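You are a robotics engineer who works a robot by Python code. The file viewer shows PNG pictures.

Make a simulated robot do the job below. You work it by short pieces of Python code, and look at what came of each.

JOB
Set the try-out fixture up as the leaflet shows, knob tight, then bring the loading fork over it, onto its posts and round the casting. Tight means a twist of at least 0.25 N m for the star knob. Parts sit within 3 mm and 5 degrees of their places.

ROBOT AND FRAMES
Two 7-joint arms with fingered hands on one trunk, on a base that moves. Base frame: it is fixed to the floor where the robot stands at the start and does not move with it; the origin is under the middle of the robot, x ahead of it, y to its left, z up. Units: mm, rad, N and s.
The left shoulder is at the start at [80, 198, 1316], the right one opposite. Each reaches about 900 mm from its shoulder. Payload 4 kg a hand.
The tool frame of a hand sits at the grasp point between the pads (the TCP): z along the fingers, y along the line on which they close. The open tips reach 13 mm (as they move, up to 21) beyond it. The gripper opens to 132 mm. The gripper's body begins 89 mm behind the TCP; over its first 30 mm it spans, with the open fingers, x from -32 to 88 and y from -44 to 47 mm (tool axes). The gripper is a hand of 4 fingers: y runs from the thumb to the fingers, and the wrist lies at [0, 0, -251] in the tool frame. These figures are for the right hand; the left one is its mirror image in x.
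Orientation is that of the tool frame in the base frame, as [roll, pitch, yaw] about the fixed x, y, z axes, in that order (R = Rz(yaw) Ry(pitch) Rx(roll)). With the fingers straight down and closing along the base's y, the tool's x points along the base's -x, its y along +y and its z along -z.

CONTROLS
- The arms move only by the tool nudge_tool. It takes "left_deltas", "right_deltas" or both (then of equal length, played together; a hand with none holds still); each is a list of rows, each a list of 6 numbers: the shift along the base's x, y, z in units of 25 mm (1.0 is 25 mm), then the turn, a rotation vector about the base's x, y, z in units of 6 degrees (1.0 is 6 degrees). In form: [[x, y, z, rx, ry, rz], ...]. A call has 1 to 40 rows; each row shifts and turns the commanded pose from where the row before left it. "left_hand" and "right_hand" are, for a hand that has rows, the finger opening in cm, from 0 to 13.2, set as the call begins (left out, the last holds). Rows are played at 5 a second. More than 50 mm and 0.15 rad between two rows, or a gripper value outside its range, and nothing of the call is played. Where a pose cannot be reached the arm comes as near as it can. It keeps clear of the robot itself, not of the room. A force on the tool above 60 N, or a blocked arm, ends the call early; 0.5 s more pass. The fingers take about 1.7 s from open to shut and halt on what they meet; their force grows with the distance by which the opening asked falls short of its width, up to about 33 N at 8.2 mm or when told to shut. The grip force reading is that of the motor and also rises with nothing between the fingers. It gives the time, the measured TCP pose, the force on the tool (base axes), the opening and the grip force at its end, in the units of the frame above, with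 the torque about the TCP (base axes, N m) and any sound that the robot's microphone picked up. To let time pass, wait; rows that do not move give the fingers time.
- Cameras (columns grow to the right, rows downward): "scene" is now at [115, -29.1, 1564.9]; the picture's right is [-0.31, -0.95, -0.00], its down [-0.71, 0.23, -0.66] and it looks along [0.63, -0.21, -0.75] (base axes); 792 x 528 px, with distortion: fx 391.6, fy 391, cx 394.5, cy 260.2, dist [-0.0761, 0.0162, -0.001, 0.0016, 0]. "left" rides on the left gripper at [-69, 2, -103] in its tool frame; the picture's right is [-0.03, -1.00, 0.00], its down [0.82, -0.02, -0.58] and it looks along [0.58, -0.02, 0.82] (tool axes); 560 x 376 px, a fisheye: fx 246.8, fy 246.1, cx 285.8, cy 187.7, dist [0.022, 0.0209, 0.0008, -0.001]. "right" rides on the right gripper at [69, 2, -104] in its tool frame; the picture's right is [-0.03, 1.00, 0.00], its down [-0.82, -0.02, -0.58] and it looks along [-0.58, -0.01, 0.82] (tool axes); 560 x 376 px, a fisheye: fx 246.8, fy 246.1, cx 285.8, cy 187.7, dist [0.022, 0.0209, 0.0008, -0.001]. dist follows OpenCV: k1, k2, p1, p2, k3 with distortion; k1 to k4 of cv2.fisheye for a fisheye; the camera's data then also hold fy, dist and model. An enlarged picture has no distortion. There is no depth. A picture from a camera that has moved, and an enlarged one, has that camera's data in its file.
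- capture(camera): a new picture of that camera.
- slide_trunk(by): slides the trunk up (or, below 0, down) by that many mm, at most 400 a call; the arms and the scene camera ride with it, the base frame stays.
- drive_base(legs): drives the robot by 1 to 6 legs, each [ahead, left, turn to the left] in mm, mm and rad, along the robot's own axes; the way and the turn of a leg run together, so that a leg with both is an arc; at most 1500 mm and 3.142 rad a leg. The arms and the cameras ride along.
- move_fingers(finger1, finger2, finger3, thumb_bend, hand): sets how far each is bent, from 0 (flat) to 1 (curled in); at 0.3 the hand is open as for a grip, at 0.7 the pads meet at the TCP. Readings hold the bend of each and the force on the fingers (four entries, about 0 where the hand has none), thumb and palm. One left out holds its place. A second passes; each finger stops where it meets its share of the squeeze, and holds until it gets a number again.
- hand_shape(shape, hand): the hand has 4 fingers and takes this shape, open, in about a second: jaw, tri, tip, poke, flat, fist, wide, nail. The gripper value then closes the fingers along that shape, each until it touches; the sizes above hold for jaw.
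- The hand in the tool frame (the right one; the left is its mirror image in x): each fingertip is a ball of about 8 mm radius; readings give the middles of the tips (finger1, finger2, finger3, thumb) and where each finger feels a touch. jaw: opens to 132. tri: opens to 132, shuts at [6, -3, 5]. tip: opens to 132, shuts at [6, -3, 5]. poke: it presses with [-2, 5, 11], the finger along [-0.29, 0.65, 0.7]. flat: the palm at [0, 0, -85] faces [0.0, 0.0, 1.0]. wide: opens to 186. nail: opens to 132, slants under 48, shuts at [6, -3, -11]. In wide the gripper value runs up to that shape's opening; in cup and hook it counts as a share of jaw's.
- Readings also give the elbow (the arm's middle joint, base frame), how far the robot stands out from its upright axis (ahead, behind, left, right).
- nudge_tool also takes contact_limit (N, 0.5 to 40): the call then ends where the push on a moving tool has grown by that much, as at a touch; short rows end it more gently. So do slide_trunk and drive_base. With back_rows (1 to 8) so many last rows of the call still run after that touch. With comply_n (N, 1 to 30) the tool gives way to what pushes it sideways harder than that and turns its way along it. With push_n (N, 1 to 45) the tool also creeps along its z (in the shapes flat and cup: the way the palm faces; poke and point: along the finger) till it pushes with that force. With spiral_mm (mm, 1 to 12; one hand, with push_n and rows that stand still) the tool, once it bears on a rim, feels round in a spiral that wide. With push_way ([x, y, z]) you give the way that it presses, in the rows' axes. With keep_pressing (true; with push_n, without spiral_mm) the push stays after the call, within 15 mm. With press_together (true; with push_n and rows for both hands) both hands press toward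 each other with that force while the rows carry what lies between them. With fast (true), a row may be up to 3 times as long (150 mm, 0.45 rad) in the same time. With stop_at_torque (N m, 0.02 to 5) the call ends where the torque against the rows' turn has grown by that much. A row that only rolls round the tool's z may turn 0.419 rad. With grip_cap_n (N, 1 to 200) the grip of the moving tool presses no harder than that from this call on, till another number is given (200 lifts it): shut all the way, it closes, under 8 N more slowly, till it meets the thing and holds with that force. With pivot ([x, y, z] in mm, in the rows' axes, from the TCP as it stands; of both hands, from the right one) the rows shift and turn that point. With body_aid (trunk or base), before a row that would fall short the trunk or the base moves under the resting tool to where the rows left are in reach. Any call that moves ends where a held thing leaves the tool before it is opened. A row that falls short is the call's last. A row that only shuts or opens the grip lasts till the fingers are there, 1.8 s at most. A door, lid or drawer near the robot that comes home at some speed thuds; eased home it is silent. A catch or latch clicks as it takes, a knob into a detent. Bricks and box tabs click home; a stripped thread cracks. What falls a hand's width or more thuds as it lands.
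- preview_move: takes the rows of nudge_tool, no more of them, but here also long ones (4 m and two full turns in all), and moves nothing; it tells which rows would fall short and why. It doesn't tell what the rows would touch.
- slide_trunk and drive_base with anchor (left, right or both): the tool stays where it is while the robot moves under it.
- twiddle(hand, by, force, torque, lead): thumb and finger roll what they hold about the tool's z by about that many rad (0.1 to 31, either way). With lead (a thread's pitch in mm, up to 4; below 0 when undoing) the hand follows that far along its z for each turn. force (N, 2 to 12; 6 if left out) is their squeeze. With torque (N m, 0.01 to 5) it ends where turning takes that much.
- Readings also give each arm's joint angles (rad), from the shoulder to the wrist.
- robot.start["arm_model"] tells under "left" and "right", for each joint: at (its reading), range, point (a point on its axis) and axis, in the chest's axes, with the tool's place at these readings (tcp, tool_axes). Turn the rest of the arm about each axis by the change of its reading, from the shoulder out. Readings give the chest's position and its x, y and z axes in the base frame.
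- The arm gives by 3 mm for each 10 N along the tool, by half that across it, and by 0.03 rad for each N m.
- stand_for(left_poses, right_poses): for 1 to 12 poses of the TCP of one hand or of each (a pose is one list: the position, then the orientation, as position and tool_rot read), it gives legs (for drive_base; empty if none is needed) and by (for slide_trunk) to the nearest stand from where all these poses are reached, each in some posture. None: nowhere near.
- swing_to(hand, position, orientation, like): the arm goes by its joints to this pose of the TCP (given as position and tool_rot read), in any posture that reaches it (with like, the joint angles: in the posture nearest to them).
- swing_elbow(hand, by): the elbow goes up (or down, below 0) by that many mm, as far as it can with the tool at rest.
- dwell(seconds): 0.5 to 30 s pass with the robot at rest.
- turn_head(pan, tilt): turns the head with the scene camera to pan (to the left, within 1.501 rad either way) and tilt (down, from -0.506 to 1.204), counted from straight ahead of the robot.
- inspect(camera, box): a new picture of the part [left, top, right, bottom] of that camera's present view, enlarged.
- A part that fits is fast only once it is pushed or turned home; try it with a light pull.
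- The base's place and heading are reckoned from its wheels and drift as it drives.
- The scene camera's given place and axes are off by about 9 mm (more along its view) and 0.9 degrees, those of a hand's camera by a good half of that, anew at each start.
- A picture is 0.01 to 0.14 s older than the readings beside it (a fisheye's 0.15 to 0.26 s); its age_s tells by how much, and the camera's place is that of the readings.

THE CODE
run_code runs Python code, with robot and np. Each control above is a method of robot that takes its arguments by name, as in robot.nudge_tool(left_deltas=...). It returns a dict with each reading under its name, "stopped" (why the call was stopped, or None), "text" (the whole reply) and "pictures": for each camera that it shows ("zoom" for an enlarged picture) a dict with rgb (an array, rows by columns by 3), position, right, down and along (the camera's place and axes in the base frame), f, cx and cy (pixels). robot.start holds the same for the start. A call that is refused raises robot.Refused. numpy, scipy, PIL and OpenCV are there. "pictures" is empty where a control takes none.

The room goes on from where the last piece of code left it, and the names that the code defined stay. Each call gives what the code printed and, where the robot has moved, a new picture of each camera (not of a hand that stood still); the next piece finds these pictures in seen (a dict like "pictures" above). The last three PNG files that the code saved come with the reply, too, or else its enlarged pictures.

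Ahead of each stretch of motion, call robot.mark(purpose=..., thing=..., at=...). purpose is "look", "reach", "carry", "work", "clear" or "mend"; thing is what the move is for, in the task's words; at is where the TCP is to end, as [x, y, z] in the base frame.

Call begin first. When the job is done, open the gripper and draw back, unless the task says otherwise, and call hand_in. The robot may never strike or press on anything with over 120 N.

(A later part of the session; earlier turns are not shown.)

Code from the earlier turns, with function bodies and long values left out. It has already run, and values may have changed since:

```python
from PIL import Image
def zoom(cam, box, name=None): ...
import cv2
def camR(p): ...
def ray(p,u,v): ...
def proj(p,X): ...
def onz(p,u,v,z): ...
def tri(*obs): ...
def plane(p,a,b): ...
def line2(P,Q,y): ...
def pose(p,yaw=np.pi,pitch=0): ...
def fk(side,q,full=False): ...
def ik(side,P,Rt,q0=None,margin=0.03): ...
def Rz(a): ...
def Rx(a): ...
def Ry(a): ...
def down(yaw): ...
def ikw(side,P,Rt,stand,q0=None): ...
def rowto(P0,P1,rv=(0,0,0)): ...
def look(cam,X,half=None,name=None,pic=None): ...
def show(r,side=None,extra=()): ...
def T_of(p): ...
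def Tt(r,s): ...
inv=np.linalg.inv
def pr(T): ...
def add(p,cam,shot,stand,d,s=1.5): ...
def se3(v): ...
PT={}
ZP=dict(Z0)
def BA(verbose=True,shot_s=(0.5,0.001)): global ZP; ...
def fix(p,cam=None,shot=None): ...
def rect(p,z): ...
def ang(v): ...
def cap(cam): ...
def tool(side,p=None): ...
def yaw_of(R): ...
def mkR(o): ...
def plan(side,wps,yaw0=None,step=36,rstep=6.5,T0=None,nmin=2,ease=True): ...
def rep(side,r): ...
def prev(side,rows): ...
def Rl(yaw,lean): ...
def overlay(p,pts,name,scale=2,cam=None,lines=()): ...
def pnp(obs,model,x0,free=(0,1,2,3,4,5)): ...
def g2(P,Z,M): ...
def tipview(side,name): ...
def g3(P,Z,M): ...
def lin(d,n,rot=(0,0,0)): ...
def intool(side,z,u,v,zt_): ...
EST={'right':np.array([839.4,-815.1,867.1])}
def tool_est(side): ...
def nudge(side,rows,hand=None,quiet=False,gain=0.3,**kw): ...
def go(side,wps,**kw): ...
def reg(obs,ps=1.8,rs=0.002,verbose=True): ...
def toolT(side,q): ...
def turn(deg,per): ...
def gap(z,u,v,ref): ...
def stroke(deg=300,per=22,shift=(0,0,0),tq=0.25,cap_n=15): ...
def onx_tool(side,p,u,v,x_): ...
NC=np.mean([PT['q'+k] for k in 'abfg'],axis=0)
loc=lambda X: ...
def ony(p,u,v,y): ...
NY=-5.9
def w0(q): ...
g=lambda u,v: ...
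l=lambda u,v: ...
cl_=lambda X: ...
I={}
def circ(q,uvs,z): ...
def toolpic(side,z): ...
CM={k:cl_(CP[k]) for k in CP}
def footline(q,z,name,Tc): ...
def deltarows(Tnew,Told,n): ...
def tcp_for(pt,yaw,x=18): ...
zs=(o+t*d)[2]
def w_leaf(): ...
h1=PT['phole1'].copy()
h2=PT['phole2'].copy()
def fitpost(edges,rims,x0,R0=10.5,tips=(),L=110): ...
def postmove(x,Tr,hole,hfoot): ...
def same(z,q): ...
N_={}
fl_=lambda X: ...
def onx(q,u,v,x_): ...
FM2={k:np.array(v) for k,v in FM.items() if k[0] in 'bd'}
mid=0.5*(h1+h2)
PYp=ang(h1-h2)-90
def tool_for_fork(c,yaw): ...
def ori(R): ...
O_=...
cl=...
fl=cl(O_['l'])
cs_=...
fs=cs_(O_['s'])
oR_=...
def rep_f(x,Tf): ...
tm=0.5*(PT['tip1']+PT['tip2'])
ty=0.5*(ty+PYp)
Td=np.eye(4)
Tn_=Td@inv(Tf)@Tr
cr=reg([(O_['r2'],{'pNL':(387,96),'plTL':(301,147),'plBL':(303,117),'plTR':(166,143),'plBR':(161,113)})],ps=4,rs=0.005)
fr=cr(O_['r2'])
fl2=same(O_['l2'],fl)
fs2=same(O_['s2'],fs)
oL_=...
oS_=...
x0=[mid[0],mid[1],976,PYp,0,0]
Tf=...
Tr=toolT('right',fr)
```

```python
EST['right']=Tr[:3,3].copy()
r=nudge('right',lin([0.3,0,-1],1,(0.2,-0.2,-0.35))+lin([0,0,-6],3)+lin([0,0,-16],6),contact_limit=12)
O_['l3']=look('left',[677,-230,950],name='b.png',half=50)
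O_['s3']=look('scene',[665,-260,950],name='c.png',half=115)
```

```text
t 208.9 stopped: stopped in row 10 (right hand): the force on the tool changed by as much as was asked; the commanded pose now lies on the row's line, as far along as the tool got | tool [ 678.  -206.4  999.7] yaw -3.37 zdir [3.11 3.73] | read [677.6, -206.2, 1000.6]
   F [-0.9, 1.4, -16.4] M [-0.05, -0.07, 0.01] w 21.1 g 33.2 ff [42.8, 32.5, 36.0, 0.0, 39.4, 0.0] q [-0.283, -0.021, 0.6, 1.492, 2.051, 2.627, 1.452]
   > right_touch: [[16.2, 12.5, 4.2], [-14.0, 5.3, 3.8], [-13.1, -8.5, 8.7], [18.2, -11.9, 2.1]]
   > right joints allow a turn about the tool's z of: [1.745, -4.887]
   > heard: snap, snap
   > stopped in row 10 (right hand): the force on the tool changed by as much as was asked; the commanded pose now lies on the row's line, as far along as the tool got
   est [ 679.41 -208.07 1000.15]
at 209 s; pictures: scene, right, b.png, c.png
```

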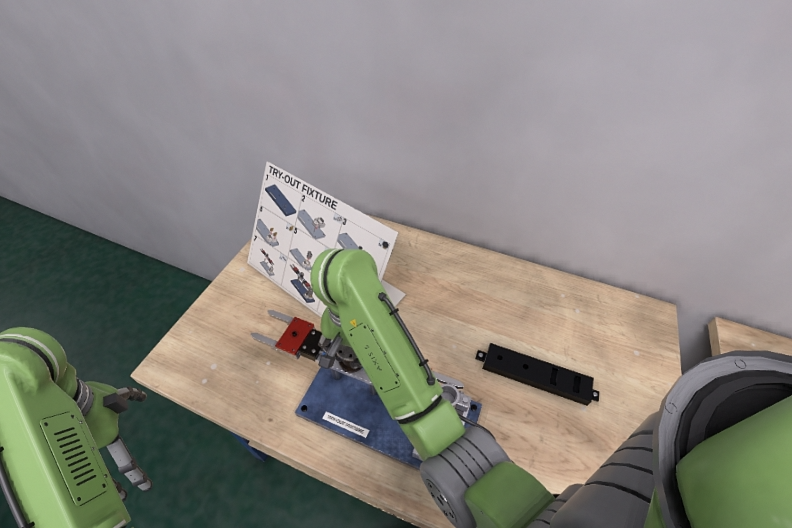

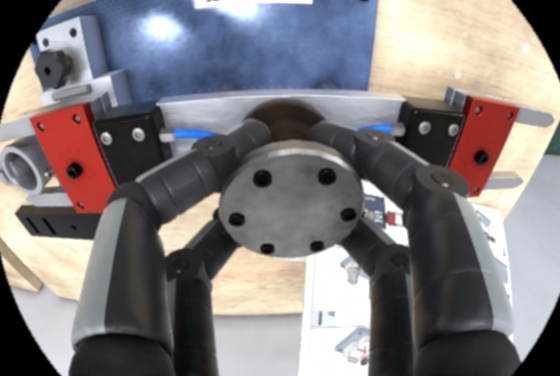

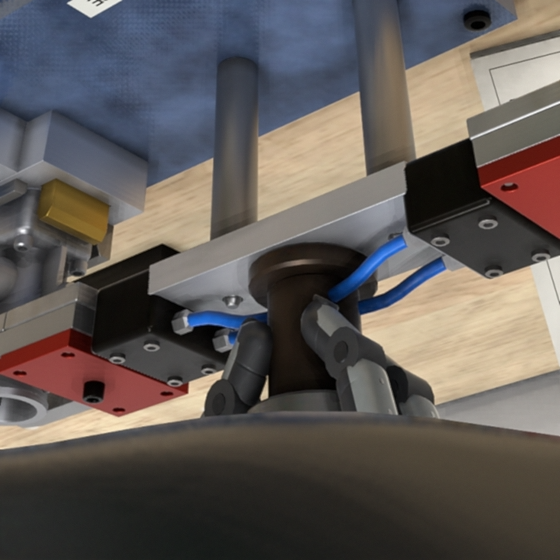

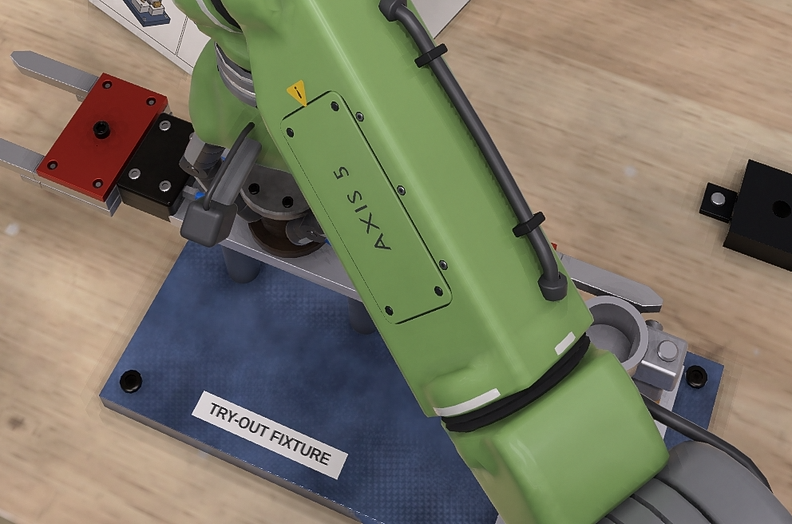

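```python
r=nudge('right',lin([0,0.2,-4.5],3)+[[0]*6]*2)
O_['l4']=look('left',[677,-230,950],name='b.png',half=50)
```

```text
t 209.9 stopped: None | tool [ 677.07 -204.66  999.  ] yaw -3.25 zdir [3.25 3.74] | read [677.5, -206.1, 1000.5]
   F [-1.1, -0.3, -6.4] M [-0.06, -0.02, 0.01] w 21.1 g 32.5 ff [43.2, 32.3, 36.6, 0.1, 39.5, 0.0] q [-0.283, -0.016, 0.593, 1.494, 2.056, 2.62, 1.457]
   > left_mean force: [0.25, -0.08, -0.13]
   > right_mean force: [-1.59, -0.48, -6.06]
   > right_touch: [[15.9, 12.0, 3.7], [-14.0, 5.5, 3.9], [-13.5, -9.9, 8.3], [17.6, -11.9, 2.1]]
   > right joints allow a turn about the tool's z of: [1.571, -4.887]
   est [ 678.77 -207.12  999.75]
at 210 s; pictures: scene, b.png
```

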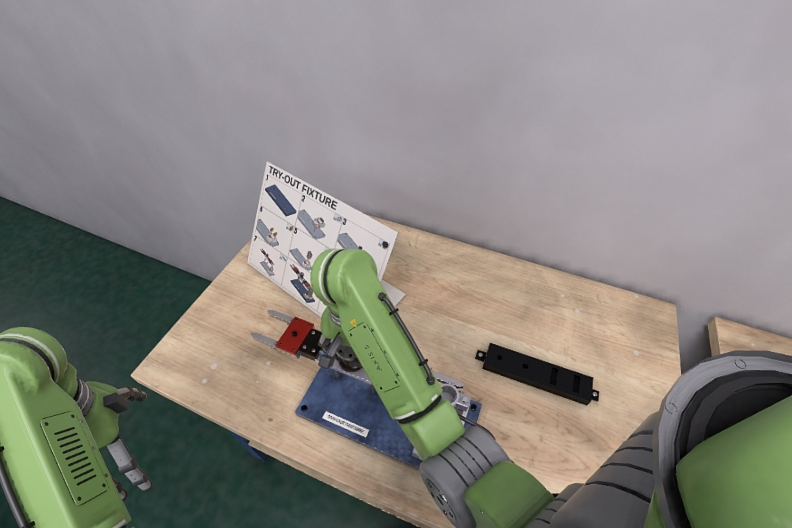

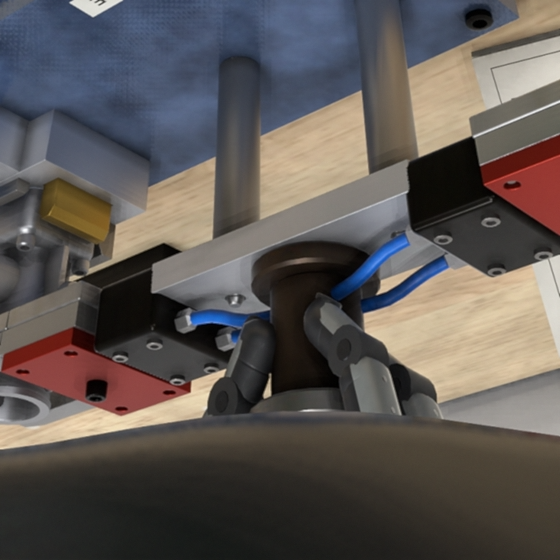

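```python
P=EST['right']
rows=go('right',[(P+[0,0,28],(-3,2.5,-2)),(P+[4,-6,56],(-3,0,0)),([760,-400,1060],0),([800,-680,1040],5)],step=36)
if prev('right',rows):
    robot.mark(purpose='clear',thing='loading fork',at=[800,-680,1040])
    r=nudge('right',[[0]*6],hand=7.5)
    r=nudge('right',rows)
    Z_={}
    Z_['s']=look('scene',[665,-240,940],name='a.png',half=125)
    Z_['s2']=look('scene',[650,-385,940],name='b.png',half=66)
    Z_['l']=look('left',[670,-260,930],name='c.png',half=58)
```

```text
17 rows: every row is in reach
t 213.4 stopped: None | tool [ 678.76 -208.35  997.39] yaw -3.38 zdir [3.48 3.84] | read [679.0, -209.3, 998.2]
   F [0.3, -0.4, -0.1] M [0.0, 0.0, -0.04] w 74.7 g 0.1 ff [0.0, 0.0, 0.0, 0.0, 0.1, 0.0] q [-0.276, -0.019, 0.586, 1.501, 2.061, 2.611, 1.457]
   > left_mean force: [0.16, -0.08, 0.15]
   > right_mean force: [0.37, 0.21, -2.29]
   > right joints allow a turn about the tool's z of: [1.745, -4.887]
   est [ 678.77 -207.12  999.75]
t 218.1 stopped: None | tool [ 800.95 -681.14 1034.85] yaw 5.05 zdir [-0.03 -0.12] | read [801.0, -681.1, 1036.5]
   F [0.4, -0.2, -0.8] M [0.02, 0.0, 0.01] w 74.6 g 0.1 ff [0.0, 0.0, 0.1, 0.0, 0.0, 0.0] q [0.972, -0.274, 1.236, 1.007, 2.087, 2.588, 0.084]
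   > right joints allow a turn about the tool's z of: [3.142, -3.316]
   est [ 800.29 -680.34 1038.7 ]
at 218 s; pictures: scene, right, a.png, b.png, c.png
```

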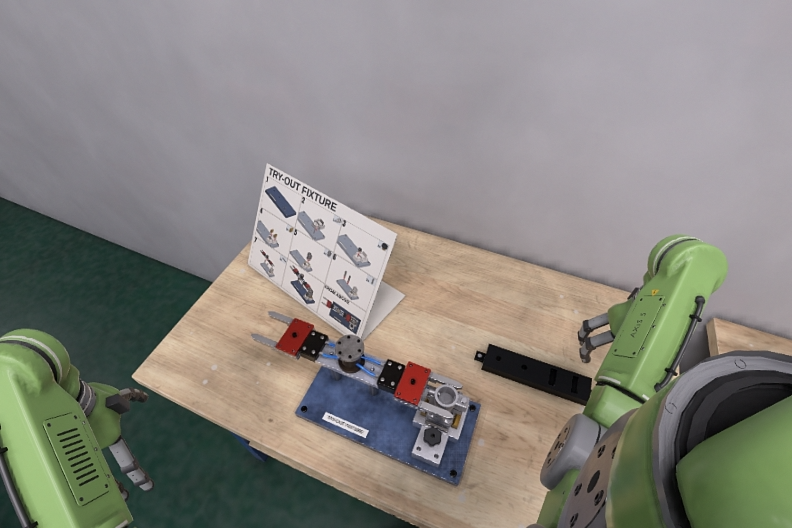

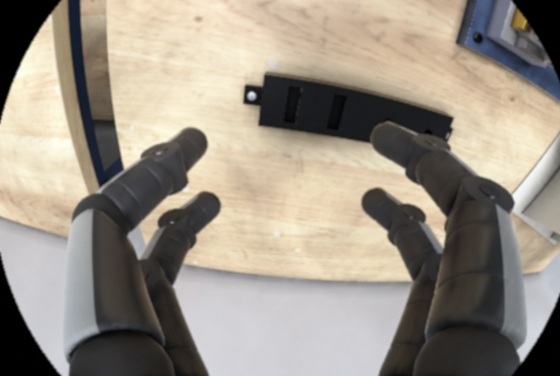

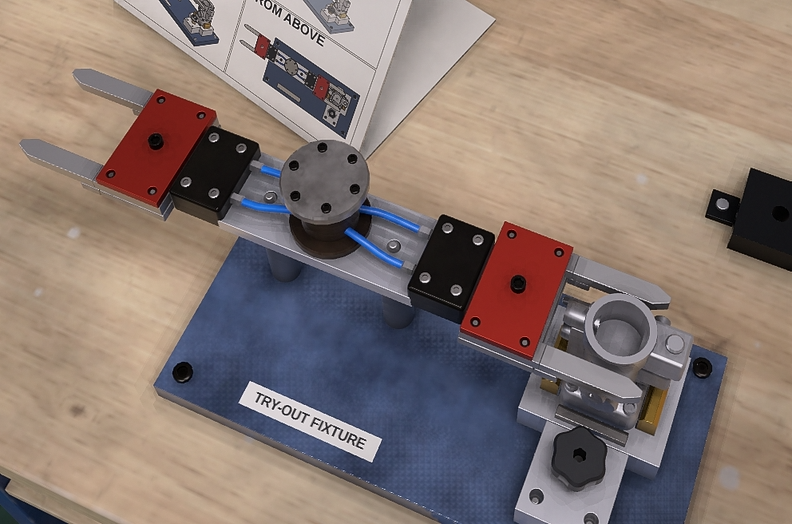

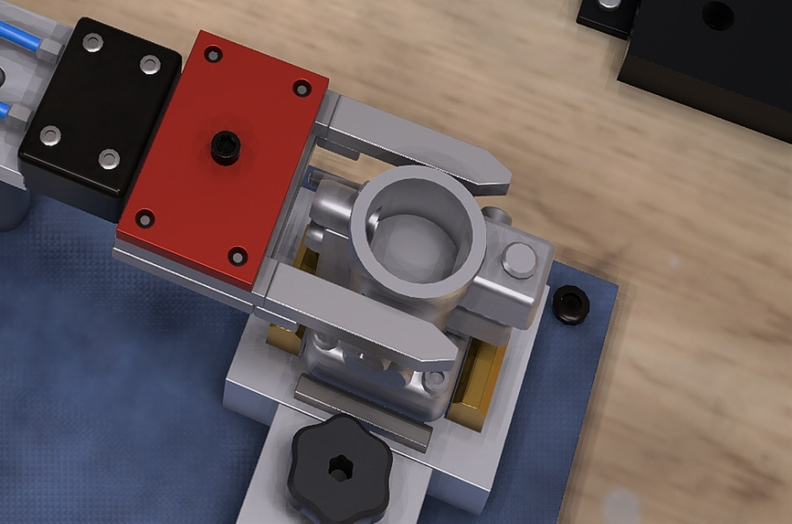

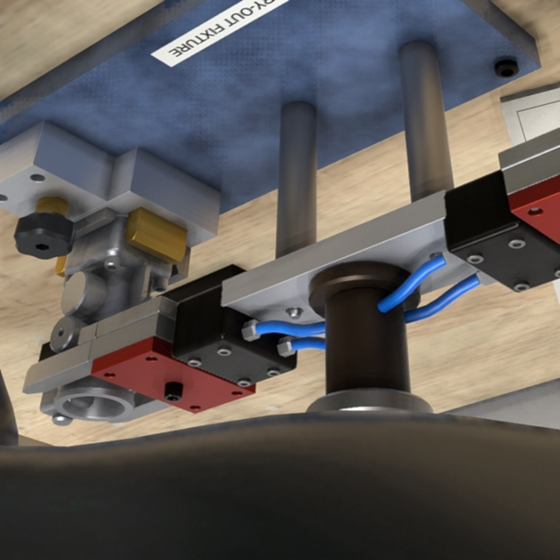

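```python
cs_=reg([(Z_['s'],{'pNL':(154,385),'plTL':(250,382),'plBL':(238,404),'plTR':(382,439),'plBR':(372,461),'rsL':(723,203),'qhR':(537,496)}),(Z_['s2'],{'pFR':(618,285),'qf':(225,378),'qb':(491,488)})],ps=5,rs=0.005)
cl=reg([(Z_['l'],{'plTR':(171,67),'plBR':(151,54),'pFL':(540,61),'qhR':(38,178),'qg':(217,233)})],ps=5,rs=0.005)
a,b,c=cs_(Z_['s']),cs_(Z_['s2']),cl(Z_['l'])
x,Tf=pnp([(a,{'dLFL':(161,100),'dLFR':(202,115),'dLNL':(110,174),'dLNR':(152,190),'bLFL':(214,137),'bLFR':(241,148),'bLNL':(186,182),'bLNR':(213,193)}),
 (b,{'bRFL':(92,42),'bRFR':(150,64),'bRNL':(50,135),'bRNR':(108,158),'dRFL':(213,54),'dRFR':(302,88),'dRNL':(145,218),'dRNR':(237,256)}),
 (c,{'bLNR':(474,259),'bLNL':(517,244),'dLNR':(535,211),'bRNL':(224,352),'bRNR':(194,363),'dRNL':(151,358),'dRNR':(108,373)})],FM2,[mid[0],mid[1],957,PYp,0,0])
print('fork off posts',x[:2]-mid[:2],'height over plate',x[2]-ZP['plate'],'yaw off',x[3]-PYp,'post shoulder',zs-ZP['rack'])
x,Tc=pnp([(b,{'blk':(520,258),'scNR':(434,379),'tube':(418,231)}),(c,{'scNL':(111,264),'boss':(61,334),'tube':(97,402),'blk':(62,420)})],CM,[NC[0],NC[1],889,NY,0,0])
print('casting off nest',loc(Tc[:3,3]),x[3]-NY)
q1=reg([(I['l2'],{'qf':(252,126),'qg':(453,178),'qhR':(79,139),'qhL':(32,194)})],ps=4)(I['l2']); q2=reg([(I['s2'],{'qf':(219,351),'qb':(482,349),'qg':(233,172),'qa':(481,170)})],ps=3)(I['s2'])
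print('jaw tops',loc(tri((q2,253,283),(q1,281,222))[0]),loc(tri((q2,431,280),(q1,190,314))[0]))
```

```text
reg scene shift(world) [-0.61 -2.57 -0.78] rot [0.12 0.27 0.44] rms px 0.9
reg left shift(world) [ 0.16 -0.12  1.25] rot [-0.06  0.33  0.71] rms px 0.9
fit [ 676.78 -210.42  959.22   -5.93    0.16   -0.37] rms px 0.77 max 1.9
fork off posts [-0.73 -0.8 ] height over plate 97.60583016909584 yaw off -0.16728994442715184 post shoulder 94.65687482785825
fit [ 656.3  -405.15  890.16   -6.33    0.61    0.93] rms px 1.30 max 2.4
casting off nest [-1.61  0.12  0.81] -0.4252178835444873
reg left shift(world) [ 0.27  3.24 -0.11] rot [0.01 0.05 0.08] rms px 0.8
reg scene shift(world) [ 0.56 -0.01 -0.34] rot [ 0.01 -0.01 -0.03] rms px 0.4
jaw tops [-21.91  34.73  21.17] [-20.64 -29.56  20.77]
at 218 s; pictures: none, as the robot has not moved
```

```python
def jawdraw(q,z,name,sc=2):
    im=cv2.resize(z['rgb'],None,fx=sc,fy=sc,interpolation=cv2.INTER_CUBIC)
    for yc in (32.8,-32.8):
        for h,col in ((16,(0,255,0)),(21,(255,0,0))):
            for xx in (-20,20):
                for yy in (-3.1,3.1):
                    u,v=(proj(q,NC+Rz(NY)@[xx,yc+yy,h])+.5)*sc-.5; cv2.circle(im,(int(round(u)),int(round(v))),3,col,-1)
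    return im
i1=jawdraw(q1,I['l2'],'',3)[380:1080,480:1320]; Image.fromarray(i1).save('a.png')
i2=jawdraw(q2,I['s2'],'',3)[480:1000,660:1460]; Image.fromarray(i2).save('b.png')
fN=reg([(N_['s2'],{'pNL':(72,403),'pFL':(238,113),'plTL':(208,397),'plBL':(192,426),'plTR':(396,479),'plBR':(381,510),'qf':(588,433)})],ps=5,rs=0.004,verbose=False)(N_['s2'])
fL=reg([(N_['l'],{'pFL':(535,81),'plTR':(82,83),'plBR':(58,67),'qg':(141,285)})],ps=5,rs=0.004,verbose=False)(N_['l'])
print('post shoulders',tri((fN,411,217),(fL,235,344))[0]-h2,tri((fN,240,149),(fL,407,276))[0]-h1)
Z_['p']=look('left',[673,-254,965],name='c.png',half=22)
```

```text
post shoulders [-0.63  0.21 95.45] [-0.01 -0.11 94.94]
at 218 s; pictures: a.png, b.png, c.png
```

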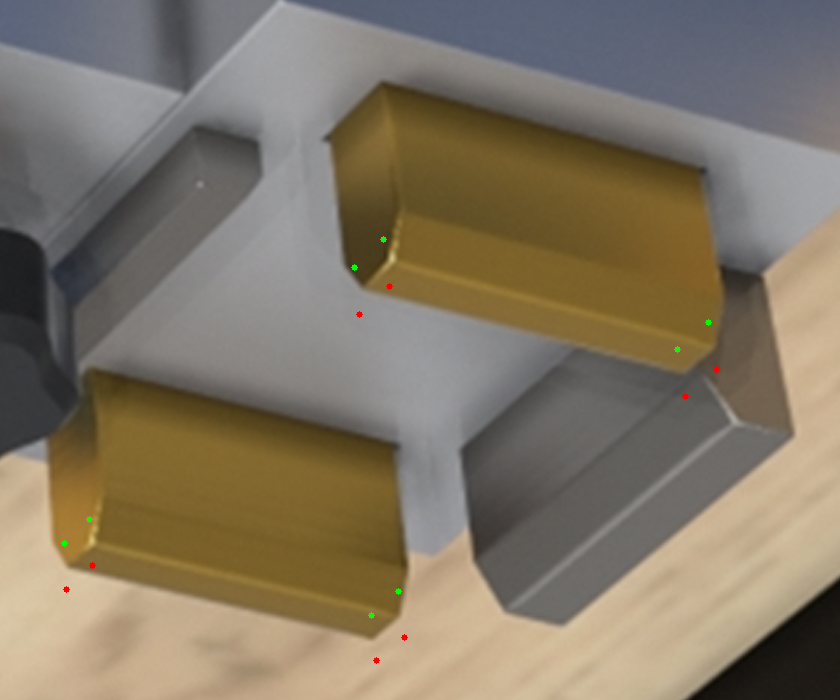

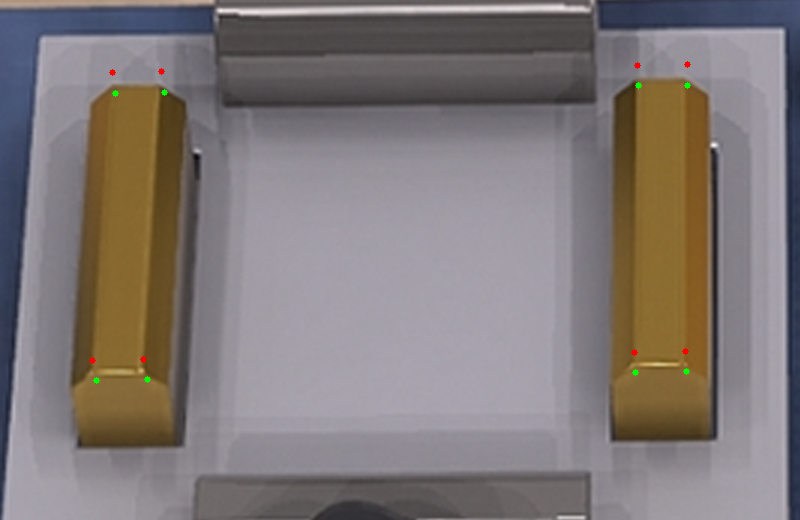

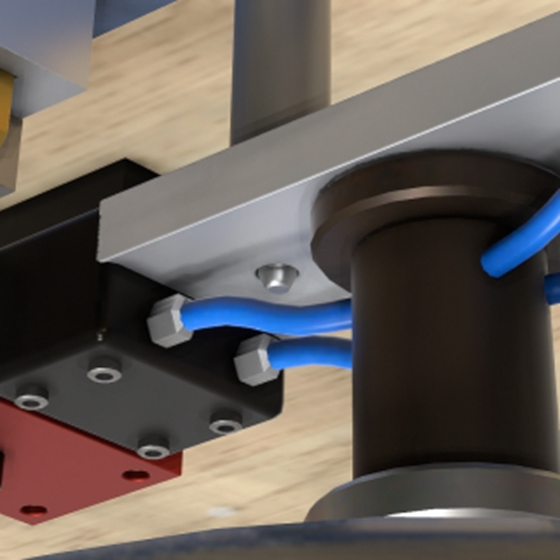

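Request:
hand_in()

```text
Handed in.
```

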